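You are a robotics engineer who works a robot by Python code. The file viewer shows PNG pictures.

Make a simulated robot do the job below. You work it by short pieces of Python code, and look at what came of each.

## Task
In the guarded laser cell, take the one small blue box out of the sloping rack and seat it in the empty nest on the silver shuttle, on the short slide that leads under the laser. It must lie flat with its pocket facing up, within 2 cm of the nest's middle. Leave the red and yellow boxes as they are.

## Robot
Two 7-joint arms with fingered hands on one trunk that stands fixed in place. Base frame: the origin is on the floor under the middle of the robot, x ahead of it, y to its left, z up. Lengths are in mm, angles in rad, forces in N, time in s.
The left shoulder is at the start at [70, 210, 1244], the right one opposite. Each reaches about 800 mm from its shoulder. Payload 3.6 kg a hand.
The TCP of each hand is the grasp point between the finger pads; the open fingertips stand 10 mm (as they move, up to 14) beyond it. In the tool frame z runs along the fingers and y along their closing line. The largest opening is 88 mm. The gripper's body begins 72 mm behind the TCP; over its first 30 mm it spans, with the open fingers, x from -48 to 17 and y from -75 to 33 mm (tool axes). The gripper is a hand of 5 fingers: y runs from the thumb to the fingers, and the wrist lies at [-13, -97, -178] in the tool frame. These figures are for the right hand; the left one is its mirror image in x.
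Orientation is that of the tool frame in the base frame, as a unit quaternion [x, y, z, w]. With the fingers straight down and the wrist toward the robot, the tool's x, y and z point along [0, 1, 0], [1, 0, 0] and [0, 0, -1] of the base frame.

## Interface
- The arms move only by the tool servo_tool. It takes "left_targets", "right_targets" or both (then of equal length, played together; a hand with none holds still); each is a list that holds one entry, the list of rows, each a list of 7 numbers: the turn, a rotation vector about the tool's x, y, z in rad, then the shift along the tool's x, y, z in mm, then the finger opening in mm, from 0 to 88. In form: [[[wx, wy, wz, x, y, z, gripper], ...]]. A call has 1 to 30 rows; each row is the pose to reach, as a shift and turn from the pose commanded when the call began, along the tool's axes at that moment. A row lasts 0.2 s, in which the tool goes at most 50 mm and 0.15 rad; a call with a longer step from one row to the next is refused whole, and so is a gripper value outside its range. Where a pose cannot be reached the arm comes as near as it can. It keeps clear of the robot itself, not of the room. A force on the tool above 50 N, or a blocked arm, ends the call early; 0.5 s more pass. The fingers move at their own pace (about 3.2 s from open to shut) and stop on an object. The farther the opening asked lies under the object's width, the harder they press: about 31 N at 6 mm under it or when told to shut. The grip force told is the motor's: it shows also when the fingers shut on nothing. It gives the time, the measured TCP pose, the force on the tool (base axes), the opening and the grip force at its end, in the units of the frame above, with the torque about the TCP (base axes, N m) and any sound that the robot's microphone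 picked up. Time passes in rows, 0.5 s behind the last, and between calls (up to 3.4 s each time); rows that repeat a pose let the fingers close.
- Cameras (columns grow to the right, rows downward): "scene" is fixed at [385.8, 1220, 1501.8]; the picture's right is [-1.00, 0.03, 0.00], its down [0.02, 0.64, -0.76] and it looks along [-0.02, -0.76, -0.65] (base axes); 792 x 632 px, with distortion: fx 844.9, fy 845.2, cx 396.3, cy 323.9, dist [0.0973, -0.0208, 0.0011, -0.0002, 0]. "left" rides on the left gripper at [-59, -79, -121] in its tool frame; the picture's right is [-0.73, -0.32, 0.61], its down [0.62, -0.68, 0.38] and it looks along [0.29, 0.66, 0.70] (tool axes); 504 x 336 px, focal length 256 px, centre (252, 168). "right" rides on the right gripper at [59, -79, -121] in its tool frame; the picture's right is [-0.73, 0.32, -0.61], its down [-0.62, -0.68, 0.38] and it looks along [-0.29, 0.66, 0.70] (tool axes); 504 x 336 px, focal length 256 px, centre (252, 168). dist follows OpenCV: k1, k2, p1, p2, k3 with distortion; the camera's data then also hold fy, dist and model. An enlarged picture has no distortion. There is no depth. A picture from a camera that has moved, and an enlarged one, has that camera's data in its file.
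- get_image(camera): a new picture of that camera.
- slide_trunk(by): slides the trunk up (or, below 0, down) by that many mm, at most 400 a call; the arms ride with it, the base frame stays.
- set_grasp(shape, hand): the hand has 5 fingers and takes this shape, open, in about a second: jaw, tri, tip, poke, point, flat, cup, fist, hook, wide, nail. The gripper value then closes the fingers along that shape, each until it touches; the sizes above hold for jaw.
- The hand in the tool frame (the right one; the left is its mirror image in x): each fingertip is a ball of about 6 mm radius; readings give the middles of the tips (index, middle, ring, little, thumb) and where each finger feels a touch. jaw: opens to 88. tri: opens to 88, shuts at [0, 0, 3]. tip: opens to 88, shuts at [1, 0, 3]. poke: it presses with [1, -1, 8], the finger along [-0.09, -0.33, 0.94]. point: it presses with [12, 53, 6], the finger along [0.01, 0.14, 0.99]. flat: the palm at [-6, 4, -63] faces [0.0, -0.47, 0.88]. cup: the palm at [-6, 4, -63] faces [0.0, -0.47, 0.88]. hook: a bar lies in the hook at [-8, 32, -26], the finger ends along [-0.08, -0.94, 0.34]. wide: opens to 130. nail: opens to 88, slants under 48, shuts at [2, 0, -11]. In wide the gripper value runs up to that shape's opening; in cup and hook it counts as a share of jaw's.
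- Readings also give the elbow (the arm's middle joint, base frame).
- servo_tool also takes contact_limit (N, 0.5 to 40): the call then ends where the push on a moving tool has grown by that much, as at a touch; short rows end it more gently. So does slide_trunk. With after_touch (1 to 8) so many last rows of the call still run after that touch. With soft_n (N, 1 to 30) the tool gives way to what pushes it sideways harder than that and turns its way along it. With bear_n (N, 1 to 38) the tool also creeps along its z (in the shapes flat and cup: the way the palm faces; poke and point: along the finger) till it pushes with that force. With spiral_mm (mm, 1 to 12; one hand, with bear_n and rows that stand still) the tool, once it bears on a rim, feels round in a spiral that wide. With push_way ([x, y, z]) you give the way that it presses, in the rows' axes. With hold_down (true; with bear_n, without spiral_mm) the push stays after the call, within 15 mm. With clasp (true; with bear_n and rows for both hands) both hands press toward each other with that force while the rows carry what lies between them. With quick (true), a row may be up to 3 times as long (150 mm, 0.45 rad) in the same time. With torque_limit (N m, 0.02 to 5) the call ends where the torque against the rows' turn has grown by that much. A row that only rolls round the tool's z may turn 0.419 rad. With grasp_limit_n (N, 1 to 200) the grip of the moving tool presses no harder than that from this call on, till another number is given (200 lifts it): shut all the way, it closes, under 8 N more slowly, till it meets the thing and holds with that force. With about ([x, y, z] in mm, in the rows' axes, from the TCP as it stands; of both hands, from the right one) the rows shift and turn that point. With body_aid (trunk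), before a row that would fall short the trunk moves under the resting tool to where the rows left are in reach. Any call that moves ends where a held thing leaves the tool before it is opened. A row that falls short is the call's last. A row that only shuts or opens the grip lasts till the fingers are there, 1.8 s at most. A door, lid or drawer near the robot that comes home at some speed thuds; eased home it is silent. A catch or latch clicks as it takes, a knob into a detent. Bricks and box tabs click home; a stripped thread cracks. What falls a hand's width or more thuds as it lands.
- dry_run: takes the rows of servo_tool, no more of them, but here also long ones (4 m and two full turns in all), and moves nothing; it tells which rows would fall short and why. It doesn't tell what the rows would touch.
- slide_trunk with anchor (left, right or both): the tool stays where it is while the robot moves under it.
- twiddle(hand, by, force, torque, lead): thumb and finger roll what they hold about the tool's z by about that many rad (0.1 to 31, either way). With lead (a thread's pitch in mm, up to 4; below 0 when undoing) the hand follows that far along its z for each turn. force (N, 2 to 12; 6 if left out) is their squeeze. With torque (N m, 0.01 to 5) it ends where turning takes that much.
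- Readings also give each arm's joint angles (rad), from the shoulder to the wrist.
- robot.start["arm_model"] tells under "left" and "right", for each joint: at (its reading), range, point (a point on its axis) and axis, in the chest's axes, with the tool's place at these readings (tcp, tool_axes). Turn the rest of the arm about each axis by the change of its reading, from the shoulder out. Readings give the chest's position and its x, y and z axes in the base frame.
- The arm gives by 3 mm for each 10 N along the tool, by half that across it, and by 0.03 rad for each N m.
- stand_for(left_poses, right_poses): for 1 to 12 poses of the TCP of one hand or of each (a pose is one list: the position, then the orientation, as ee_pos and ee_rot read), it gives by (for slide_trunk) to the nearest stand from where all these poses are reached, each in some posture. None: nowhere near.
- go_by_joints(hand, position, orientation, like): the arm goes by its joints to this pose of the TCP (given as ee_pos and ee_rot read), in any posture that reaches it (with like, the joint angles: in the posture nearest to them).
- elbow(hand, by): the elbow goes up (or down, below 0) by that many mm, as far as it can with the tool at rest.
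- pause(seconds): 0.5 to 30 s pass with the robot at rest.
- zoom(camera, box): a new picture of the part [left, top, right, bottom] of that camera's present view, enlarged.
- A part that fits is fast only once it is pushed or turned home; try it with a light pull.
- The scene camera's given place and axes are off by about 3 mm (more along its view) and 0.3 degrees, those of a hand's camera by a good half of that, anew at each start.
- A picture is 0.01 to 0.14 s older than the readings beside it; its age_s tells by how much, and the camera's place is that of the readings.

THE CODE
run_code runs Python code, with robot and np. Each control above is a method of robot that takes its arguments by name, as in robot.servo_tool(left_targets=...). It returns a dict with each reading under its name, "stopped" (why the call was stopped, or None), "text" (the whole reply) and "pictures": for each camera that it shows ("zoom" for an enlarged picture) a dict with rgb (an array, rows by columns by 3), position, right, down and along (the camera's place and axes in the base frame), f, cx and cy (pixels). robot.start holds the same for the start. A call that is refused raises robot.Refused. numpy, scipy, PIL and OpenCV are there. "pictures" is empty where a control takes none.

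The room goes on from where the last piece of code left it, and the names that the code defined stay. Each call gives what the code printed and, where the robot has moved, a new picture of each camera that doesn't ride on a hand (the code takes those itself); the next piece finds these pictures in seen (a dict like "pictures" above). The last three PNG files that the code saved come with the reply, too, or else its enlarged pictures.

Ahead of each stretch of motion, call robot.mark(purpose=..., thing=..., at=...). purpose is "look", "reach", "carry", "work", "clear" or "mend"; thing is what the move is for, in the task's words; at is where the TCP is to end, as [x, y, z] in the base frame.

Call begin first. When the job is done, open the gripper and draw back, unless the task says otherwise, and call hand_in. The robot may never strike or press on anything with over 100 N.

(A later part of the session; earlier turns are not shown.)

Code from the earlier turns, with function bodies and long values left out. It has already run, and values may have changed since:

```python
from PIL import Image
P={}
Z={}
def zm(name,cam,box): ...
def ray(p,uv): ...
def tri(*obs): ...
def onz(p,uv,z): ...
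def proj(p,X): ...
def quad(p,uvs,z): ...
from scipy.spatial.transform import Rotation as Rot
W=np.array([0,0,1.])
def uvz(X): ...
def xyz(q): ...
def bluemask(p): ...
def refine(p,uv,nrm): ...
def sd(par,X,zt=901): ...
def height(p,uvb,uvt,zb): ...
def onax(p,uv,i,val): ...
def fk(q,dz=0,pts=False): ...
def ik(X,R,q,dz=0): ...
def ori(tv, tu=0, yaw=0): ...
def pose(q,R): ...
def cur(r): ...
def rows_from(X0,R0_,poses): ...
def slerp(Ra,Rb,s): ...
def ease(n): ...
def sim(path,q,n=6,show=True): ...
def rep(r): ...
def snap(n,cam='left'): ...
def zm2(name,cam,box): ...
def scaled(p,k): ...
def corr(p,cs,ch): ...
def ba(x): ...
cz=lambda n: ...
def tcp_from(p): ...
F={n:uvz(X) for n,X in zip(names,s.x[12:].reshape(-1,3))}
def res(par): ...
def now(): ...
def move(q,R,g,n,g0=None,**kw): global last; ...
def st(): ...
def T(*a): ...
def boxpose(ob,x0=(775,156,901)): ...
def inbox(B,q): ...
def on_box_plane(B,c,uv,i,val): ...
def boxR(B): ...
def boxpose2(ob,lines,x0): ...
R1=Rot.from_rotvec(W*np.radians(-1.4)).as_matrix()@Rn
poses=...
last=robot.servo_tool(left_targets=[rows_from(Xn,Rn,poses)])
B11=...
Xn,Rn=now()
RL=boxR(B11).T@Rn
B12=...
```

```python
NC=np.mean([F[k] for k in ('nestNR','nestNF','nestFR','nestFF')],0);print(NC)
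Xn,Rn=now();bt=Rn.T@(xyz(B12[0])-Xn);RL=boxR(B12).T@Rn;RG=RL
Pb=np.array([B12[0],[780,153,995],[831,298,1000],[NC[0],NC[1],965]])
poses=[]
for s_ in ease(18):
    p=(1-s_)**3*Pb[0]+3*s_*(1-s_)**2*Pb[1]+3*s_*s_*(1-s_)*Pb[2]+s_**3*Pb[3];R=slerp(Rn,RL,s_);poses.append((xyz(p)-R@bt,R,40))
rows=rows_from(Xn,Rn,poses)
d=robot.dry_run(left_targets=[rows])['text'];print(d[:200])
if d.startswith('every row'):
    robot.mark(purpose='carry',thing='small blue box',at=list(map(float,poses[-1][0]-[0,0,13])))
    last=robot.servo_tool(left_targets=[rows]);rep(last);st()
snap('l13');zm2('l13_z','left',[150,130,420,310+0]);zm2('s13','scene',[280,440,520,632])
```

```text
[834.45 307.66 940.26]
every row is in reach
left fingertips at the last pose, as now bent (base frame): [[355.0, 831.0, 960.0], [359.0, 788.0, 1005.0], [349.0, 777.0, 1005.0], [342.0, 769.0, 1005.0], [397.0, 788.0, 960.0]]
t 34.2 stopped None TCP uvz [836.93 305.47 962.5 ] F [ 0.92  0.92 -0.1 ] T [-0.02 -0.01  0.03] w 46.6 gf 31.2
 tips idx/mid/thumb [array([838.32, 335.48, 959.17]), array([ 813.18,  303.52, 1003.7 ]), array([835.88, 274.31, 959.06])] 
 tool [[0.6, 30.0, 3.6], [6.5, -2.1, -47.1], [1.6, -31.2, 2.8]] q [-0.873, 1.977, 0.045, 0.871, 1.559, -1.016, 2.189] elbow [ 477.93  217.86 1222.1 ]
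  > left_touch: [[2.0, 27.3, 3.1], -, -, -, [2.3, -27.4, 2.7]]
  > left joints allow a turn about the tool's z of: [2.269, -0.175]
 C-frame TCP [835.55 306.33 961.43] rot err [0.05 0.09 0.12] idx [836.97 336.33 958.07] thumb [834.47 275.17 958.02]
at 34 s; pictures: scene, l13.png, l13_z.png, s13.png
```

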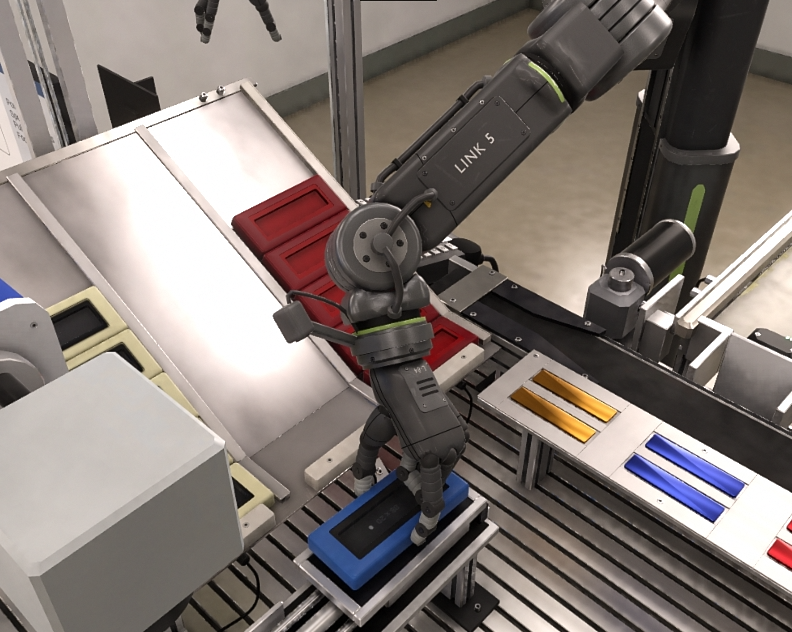

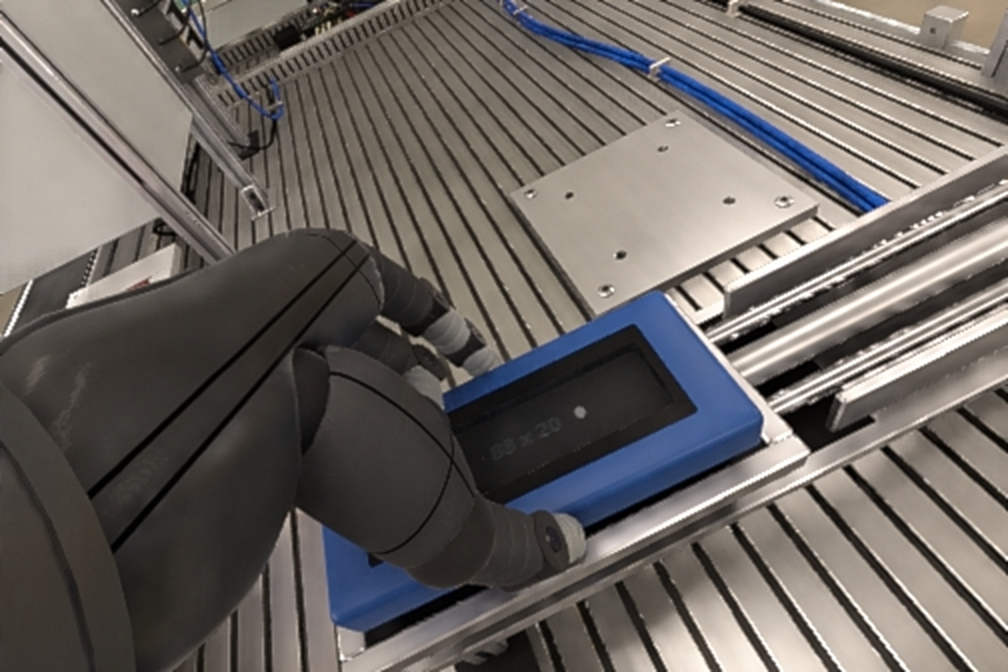

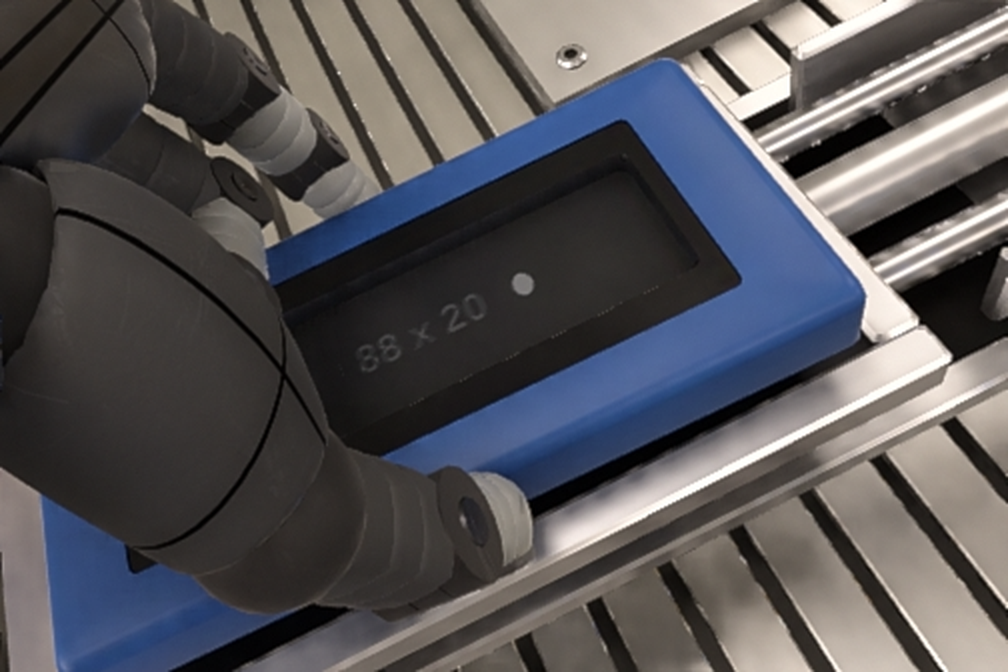

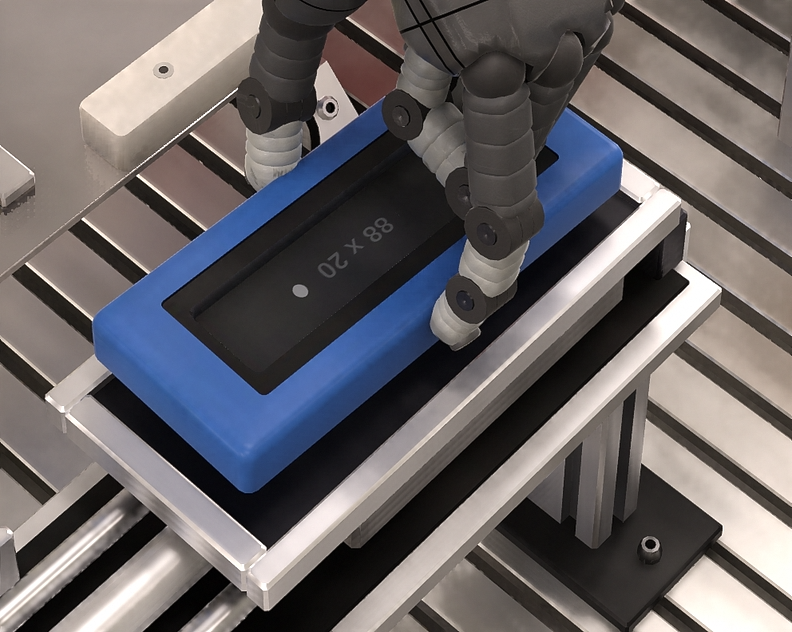

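```python
Z['l13']=scaled(P['l13'],2)
B13=boxpose2({'s13':dict(FF=(264,398),FR=(159,305),NF=(560,156),dot=(300.5,291)),'l13_z':dict(FF=(627,117),FR=(744,283),NR=(132,576),dot=(522.5,284.5))},[],[834,307,965])
print(inbox(B13,[836.97,336.33,958.07]),inbox(B13,[834.47,275.17,958.02]))
a=T(('s13',(89,396)),('l13_z',(878,343)));print('nestFR',a,F['nestFR'])
print('nestNR',T(('s_nest',(476,63)),('l13',(366,650))),F['nestNR'])
print('nest outer FR',T(('s13',(44,398)),('l13_z',(952,356))))
print('nest via scene',[onax(cz('s13'),uv,2,a[0][2]) for uv in [(89,396),(266,550),(644,203)]])
for s_ in ([63.3,27.3,-15],[63.3,-27.3,-15],[-63.3,27.3,-15],[-63.3,-27.3,-15]): print(B13[0]+B13[1]@s_)
```

```text
box top centre [834.75 304.84 963.62] rot deg (u,v,z) [ 0.43 -1.01 -1.91] rms 0.22
[ 1.07 31.5  -5.81] [  0.61 -29.7   -5.38]
nestFR (array([901.32, 277.94, 940.22]), [0.28, 0.28]) [900.87 278.08 940.45]
nestNR (array([768.52, 277.72, 939.9 ]), [0.62, 0.62]) [768.04 277.9  940.35]
nest outer FR (array([908.88, 271.01, 940.63]), [0.04, 0.04])
nest via scene [array([901.12, 278.13, 940.22]), array([901.33, 337.06, 940.22]), array([768.44, 337.91, 940.22])]
[899.18 330.12 949.94]
[897.36 275.55 949.52]
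[772.67 334.34 947.72]
[770.85 279.78 947.3 ]
at 34 s; pictures: none, as the robot has not moved
```

```python
NC=np.array([834.8,307.7,940.2])
def place(B,ztop,n,g=40,**kw):
    global last,RG
    Xn,Rn=now();bt=Rn.T@(xyz(B[0])-Xn);RL=boxR(B).T@Rn;RG=RL;Pg=np.array([NC[0],NC[1],ztop]);poses=[]
    for s_ in ease(n):
        a=min(1,s_*1.6);R=slerp(Rn,RL,a);p=B[0]+(Pg-B[0])*[a,a,s_];poses.append((xyz(p)-R@bt,R,g))
    last=robot.servo_tool(left_targets=[rows_from(Xn,Rn,poses)],**kw);rep(last);st()
place(B13,957.5,5,contact_limit=4)
zm2('l14_z','left',[150,140,435,330]);zm2('s14','scene',[280,440,520,632])
```

```text
t 35.9 stopped None TCP uvz [837.07 308.72 955.7 ] F [ 0.21  0.49 -0.3 ] T [-0.03 -0.   -0.01] w 40.8 gf 15.8
 tips idx/mid/thumb [array([838.25, 340.34, 953.32]), array([812.96, 306.64, 998.95]), array([837.2 , 280.73, 953.46])] 
 tool [[-0.4, 31.6, 2.8], [7.2, -1.8, -49.0], [0.8, -28.0, 2.0]] q [-0.965, 1.99, 0.098, 0.805, 1.62, -1.03, 2.157] elbow [ 483.87  212.2  1214.6 ]
  > left_touch: [[-0.6, 30.1, 3.1], -, -, -, [1.0, -25.0, 1.7]]
  > left joints allow a turn about the tool's z of: [2.269, -0.175]
 C-frame TCP [834.31 308.53 954.4 ] rot err [ 0.22  0.29 -0.28] idx [835.44 340.15 952.03] thumb [834.49 280.53 952.16]
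at 36 s; pictures: scene, l14_z.png, s14.png
```

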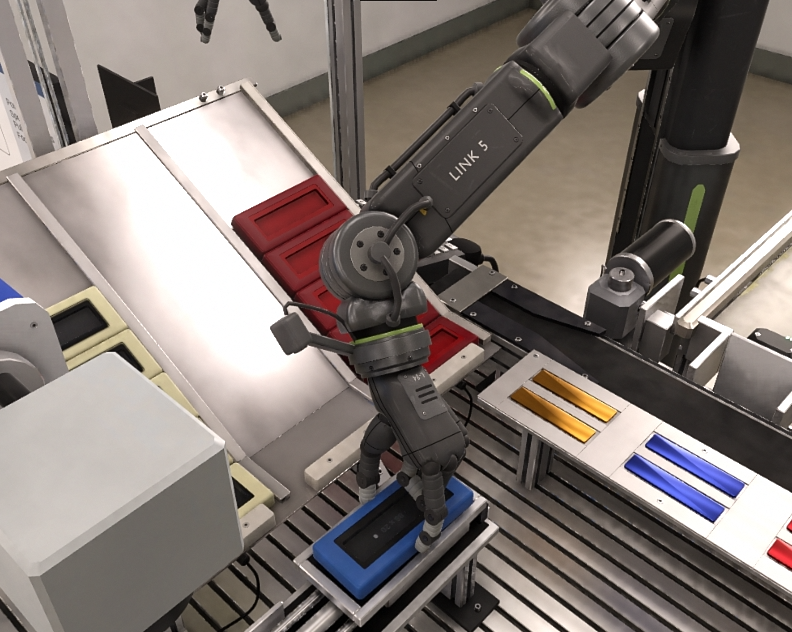

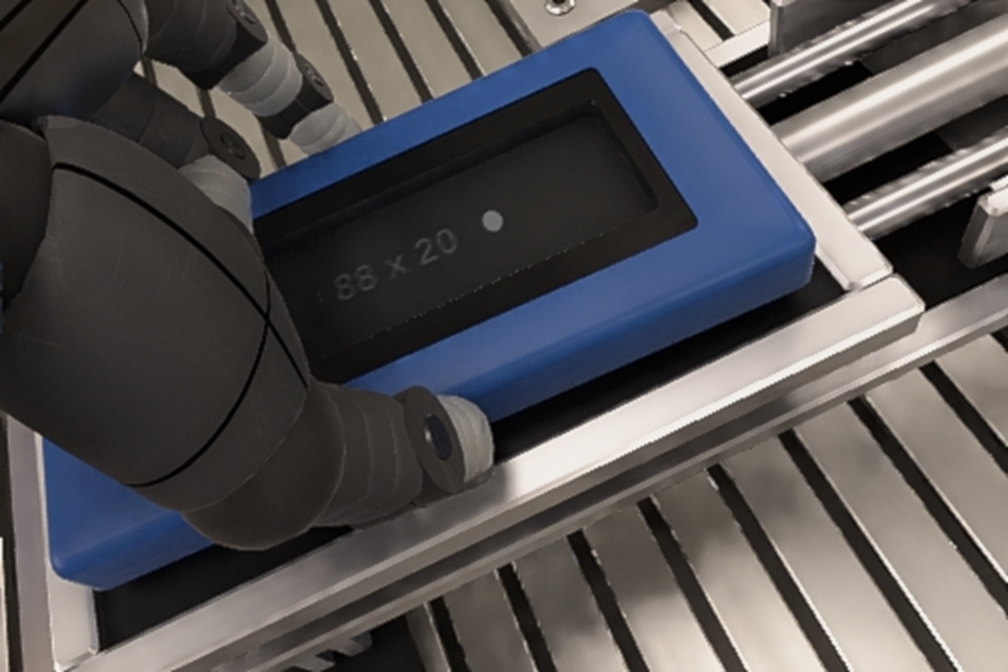

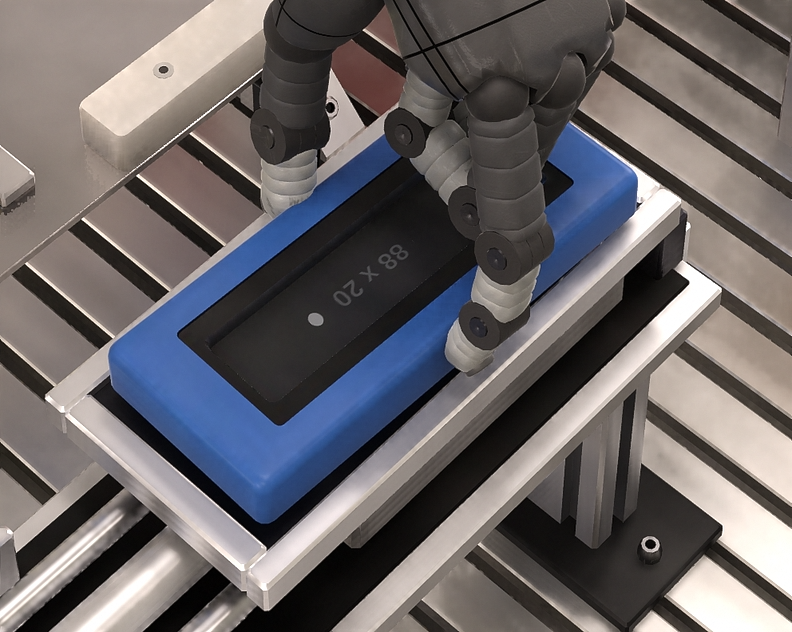

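```python
B14=boxpose2({'s14':dict(FF=(279,429),FR=(174,334),NF=(576,183),dot=(316,319.5)),'l14_z':dict(FF=(596,65),FR=(699,226),dot=(492.5,221))},[('l14_z',(345,384),'NR','FR')],[834,307,957])
Xn,Rn=now()
last=robot.servo_tool(left_targets=[rows_from(Xn,Rn,[(Xn+xyz([0.3,-0.4,-0.3]),Rn,48),(Xn+xyz([0.5,-0.7,-0.6]),Rn,48)])],grasp_limit_n=12);rep(last);st()
zm2('l15_z','left',[150,140,435,330]);zm2('s15','scene',[280,440,520,632])
```

```text
box top centre [834.39 309.79 957.02] rot deg (u,v,z) [ 0.51 -0.14 -2.44] rms 0.44
t 37.1 stopped None TCP uvz [837.14 307.8  955.6 ] F [-0.07 -0.35 -0.7 ] T [ 0.01  0.03 -0.02] w 49.2 gf 10.6
 tips idx/mid/thumb [array([838.43, 340.92, 952.63]), array([815.03, 304.55, 994.15]), array([837.33, 278.21, 953.8 ])] 
 tool [[-0.3, 33.1, 3.4], [7.0, -3.0, -43.9], [0.6, -29.6, 1.6]] q [-0.972, 1.991, 0.101, 0.801, 1.623, -1.028, 2.155] elbow [ 479.35  210.08 1211.2 ]
  > left_touch: [[0.4, 30.2, 2.8], -, -, -, [0.9, -24.4, 3.5]]
  > left joints allow a turn about the tool's z of: [2.269, -0.175]
 C-frame TCP [834.59 308.48 954.59] rot err [ 0.29  0.21 -0.28] idx [835.83 341.61 951.66] thumb [834.83 278.89 952.75]
at 37 s; pictures: scene, l15_z.png, s15.png
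```

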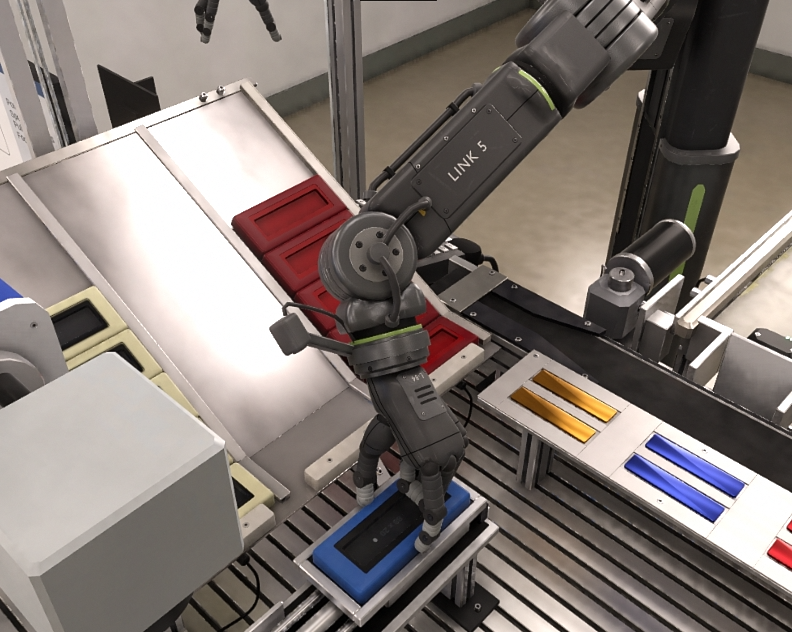

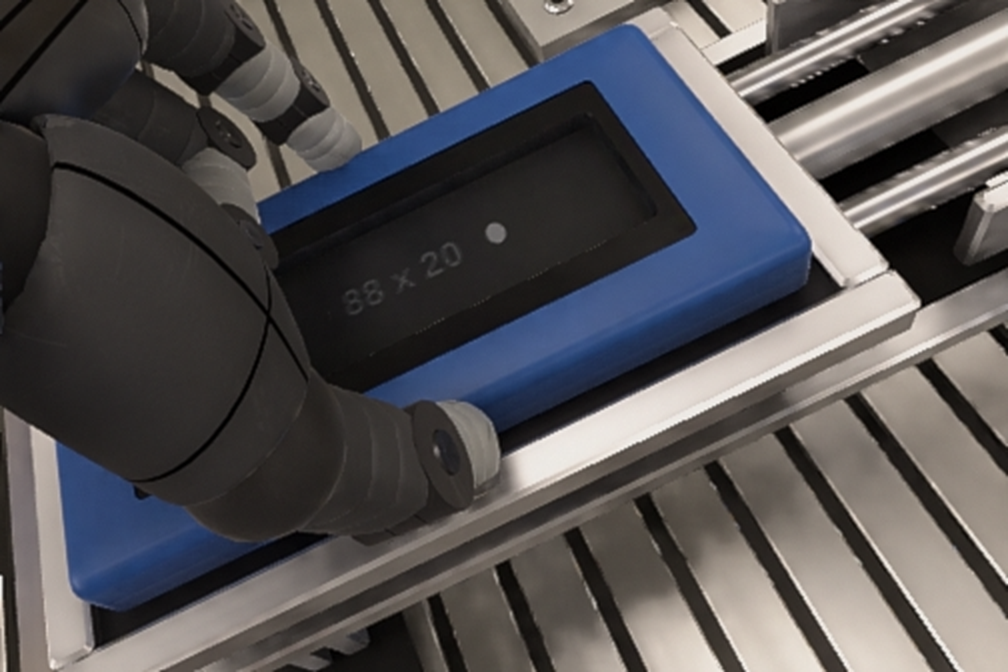

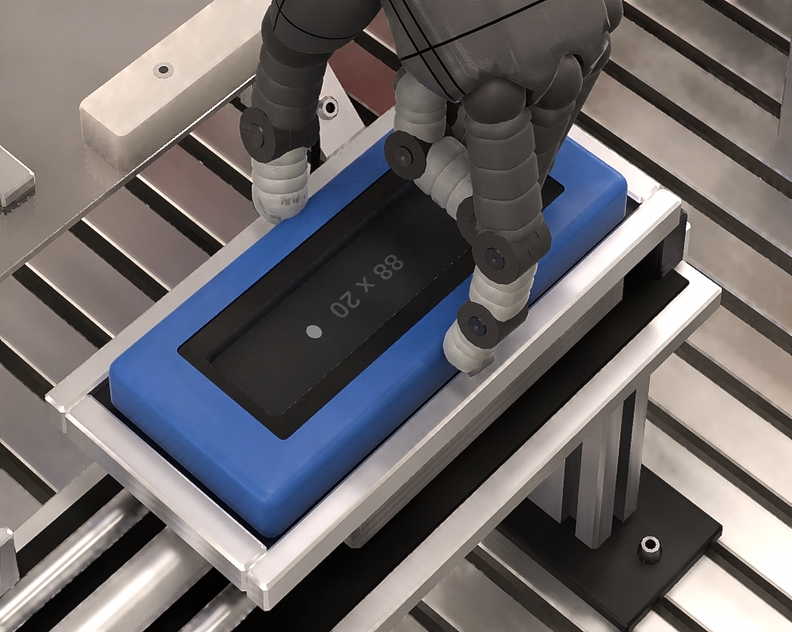

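```python
B15=boxpose2({'s15':dict(FF=(283,443),FR=(175,350),NF=(568,189),dot=(314,332)),'l15_z':dict(FF=(589,78),FR=(698,230),NR=(137,501),dot=(496.5,233))},[],[834,307,953])
for s_ in ([63.3,27.3,-15],[63.3,-27.3,-15],[-63.3,27.3,-15],[-63.3,-27.3,-15]): print(B15[0]+B15[1]@s_)
print(inbox(B15,[835.83,341.61,951.66]),inbox(B15,[834.83,278.89,952.75]))
print('nestFR',T(('s15',(89,396)),('l15_z',(848,291))),'nestNR',T(('s_nest',(476,63)),('l15_z',(93,652))))
print('floor', onax(cz('l2_nest'),(94,343),1,337.0), onax(cz('l2_nest'),(300,196),1,337.0),onax(cz('s_nest'),(560,130),0,769.0))
```

```text
box top centre [834.65 309.15 952.85] rot deg (u,v,z) [-1.14 -0.11 -0.23] rms 0.63
[898.08 335.89 937.43]
[897.86 281.3  938.52]
[771.48 336.4  937.19]
[771.26 281.81 938.28]
[ 1.05 32.48 -0.55] [  0.31 -30.25  -0.71]
nestFR (array([900.53, 277.83, 939.32]), [0.29, 0.29]) nestNR (array([767.82, 277.79, 940.2 ]), [0.14, 0.14])
floor [768.56 337.   937.66] [816.96 337.   939.62] [769.   307.   938.72]
at 37 s; pictures: none, as the robot has not moved
```

```python
Xn,Rn=now();p0=uvz(Xn)
Pb=np.array([p0,p0+[-5,0,55],p0+[-50,-25,95],p0+[-130,-90,110]])
poses=[(Xn,Rn,66)]
for s_ in ease(12):
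    p=(1-s_)**3*Pb[0]+3*s_*(1-s_)**2*Pb[1]+3*s_*s_*(1-s_)*Pb[2]+s_**3*Pb[3];poses.append((xyz(p),Rn,88))
rows=rows_from(Xn,Rn,poses)
d=robot.dry_run(left_targets=[rows])['text'];print(d[:300])
if d.startswith('every row'):
    robot.mark(purpose='clear',thing='small blue box',at=list(map(float,poses[-1][0])))
    last=robot.servo_tool(left_targets=[rows]);rep(last);st()
snap('l16');zm2('s16','scene',[280,445,515,632])
```

```text
every row is in reach
left fingertips at the last pose, as now bent (base frame): [[323.0, 677.0, 1062.0], [332.0, 635.0, 1105.0], [323.0, 622.0, 1105.0], [316.0, 615.0, 1107.0], [366.0, 633.0, 1063.0]]
t 41.0 stopped None TCP uvz [ 706.4   218.35 1065.  ] F [ 0.07 -1.06 -0.6 ] T [ 0.01 -0.01 -0.05] w 78.1 gf 0.0
 tips idx/mid/thumb [array([ 705.93,  267.46, 1063.01]), array([ 686.12,  215.38, 1098.98]), array([ 707.04,  168.86, 1063.74])] 
 tool [[0.9, 49.1, 2.0], [6.8, -2.7, -39.0], [0.1, -49.5, 1.1]] q [-0.093, 2.334, -0.503, 1.719, 1.592, -1.22, 2.583] elbow [ 393.01  232.36 1362.2 ]
  > left joints allow a turn about the tool's z of: [3.665, -1.222]
 C-frame TCP [ 704.1   217.4  1065.68] rot err [ 0.29  0.22 -0.33] idx [ 703.63  266.51 1063.7 ] thumb [ 704.73  167.91 1064.4 ]
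at 44 s; pictures: scene, l16.png, s16.png
```

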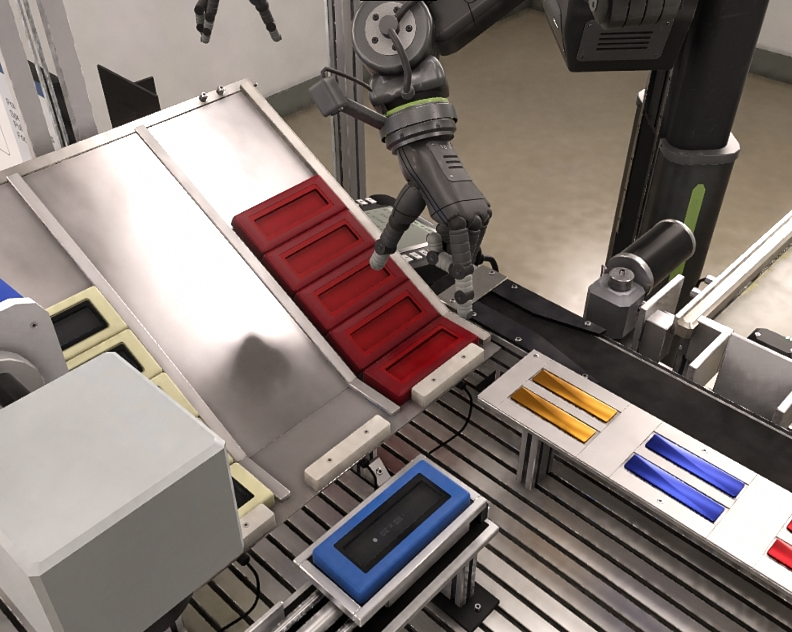

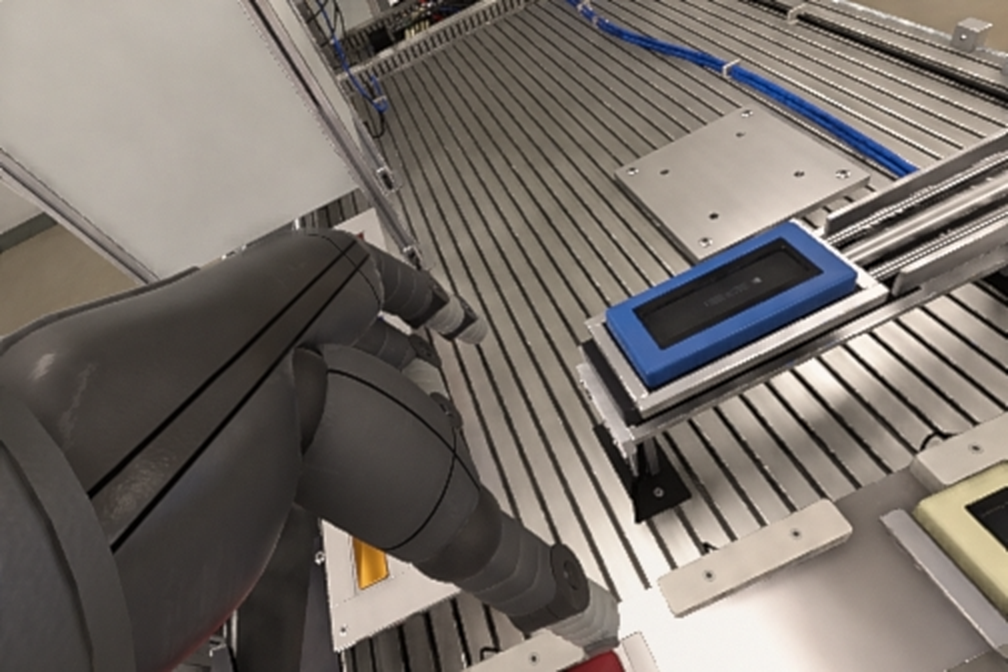

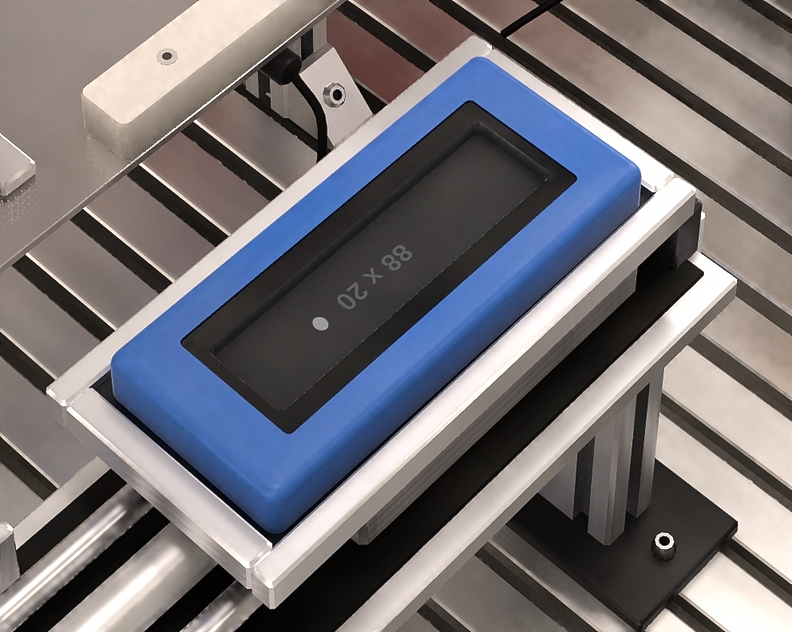

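```python
zm2('l16_z','left',[280,100,460,220])
Sn=robot.get_image(camera='scene')['pictures']['scene']
df=np.abs(Sn['rgb'].astype(int)-P['scene']['rgb'].astype(int)).clip(0,85)*3
Image.fromarray(df.astype(np.uint8)).save('diff.png')
Z['l16']=scaled(P['l16'],2)
B16=boxpose2({'s16':dict(FF=(290,437),FR=(178,342),NF=(580,177),NR=(471,97),dot=(320.5,324)),'l16':dict(FF=(782,237),FR=(825,272),NR=(663,351),NF=(631,311),dot=(757,281))},[],[834,307,953])
print('offset from nest middle',B16[0]-NC)
```

```text
box top centre [835.3  308.89 953.1 ] rot deg (u,v,z) [-1.42 -0.15 -0.24] rms 0.4
offset from nest middle [ 0.5   1.19 12.9 ]
at 47 s; pictures: l16_z.png, diff.png
```

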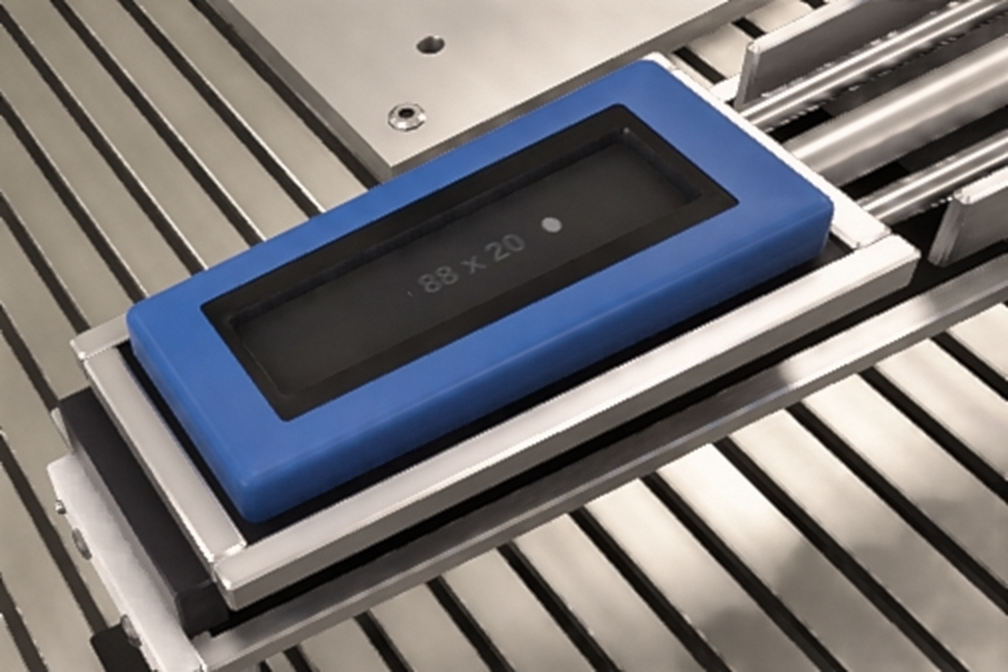

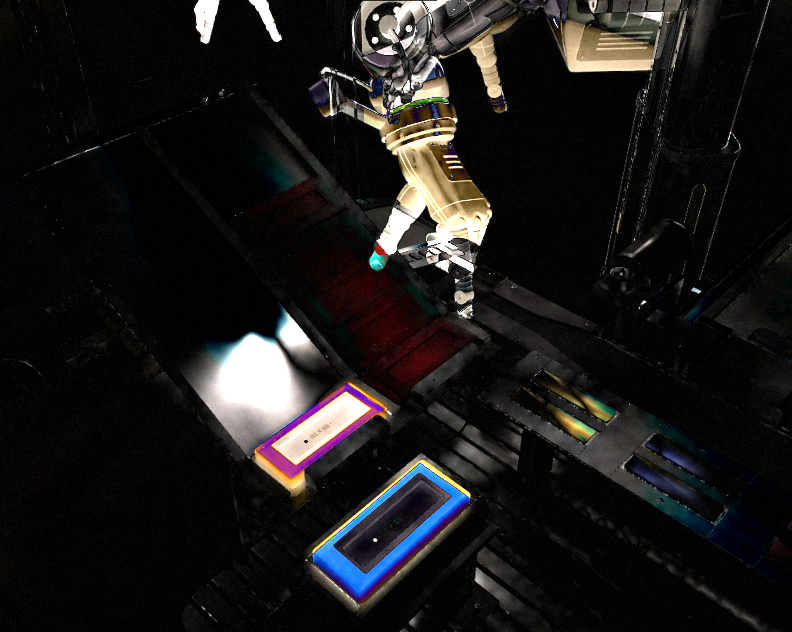

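Request:
hand_in()

```text
Handed in.
```

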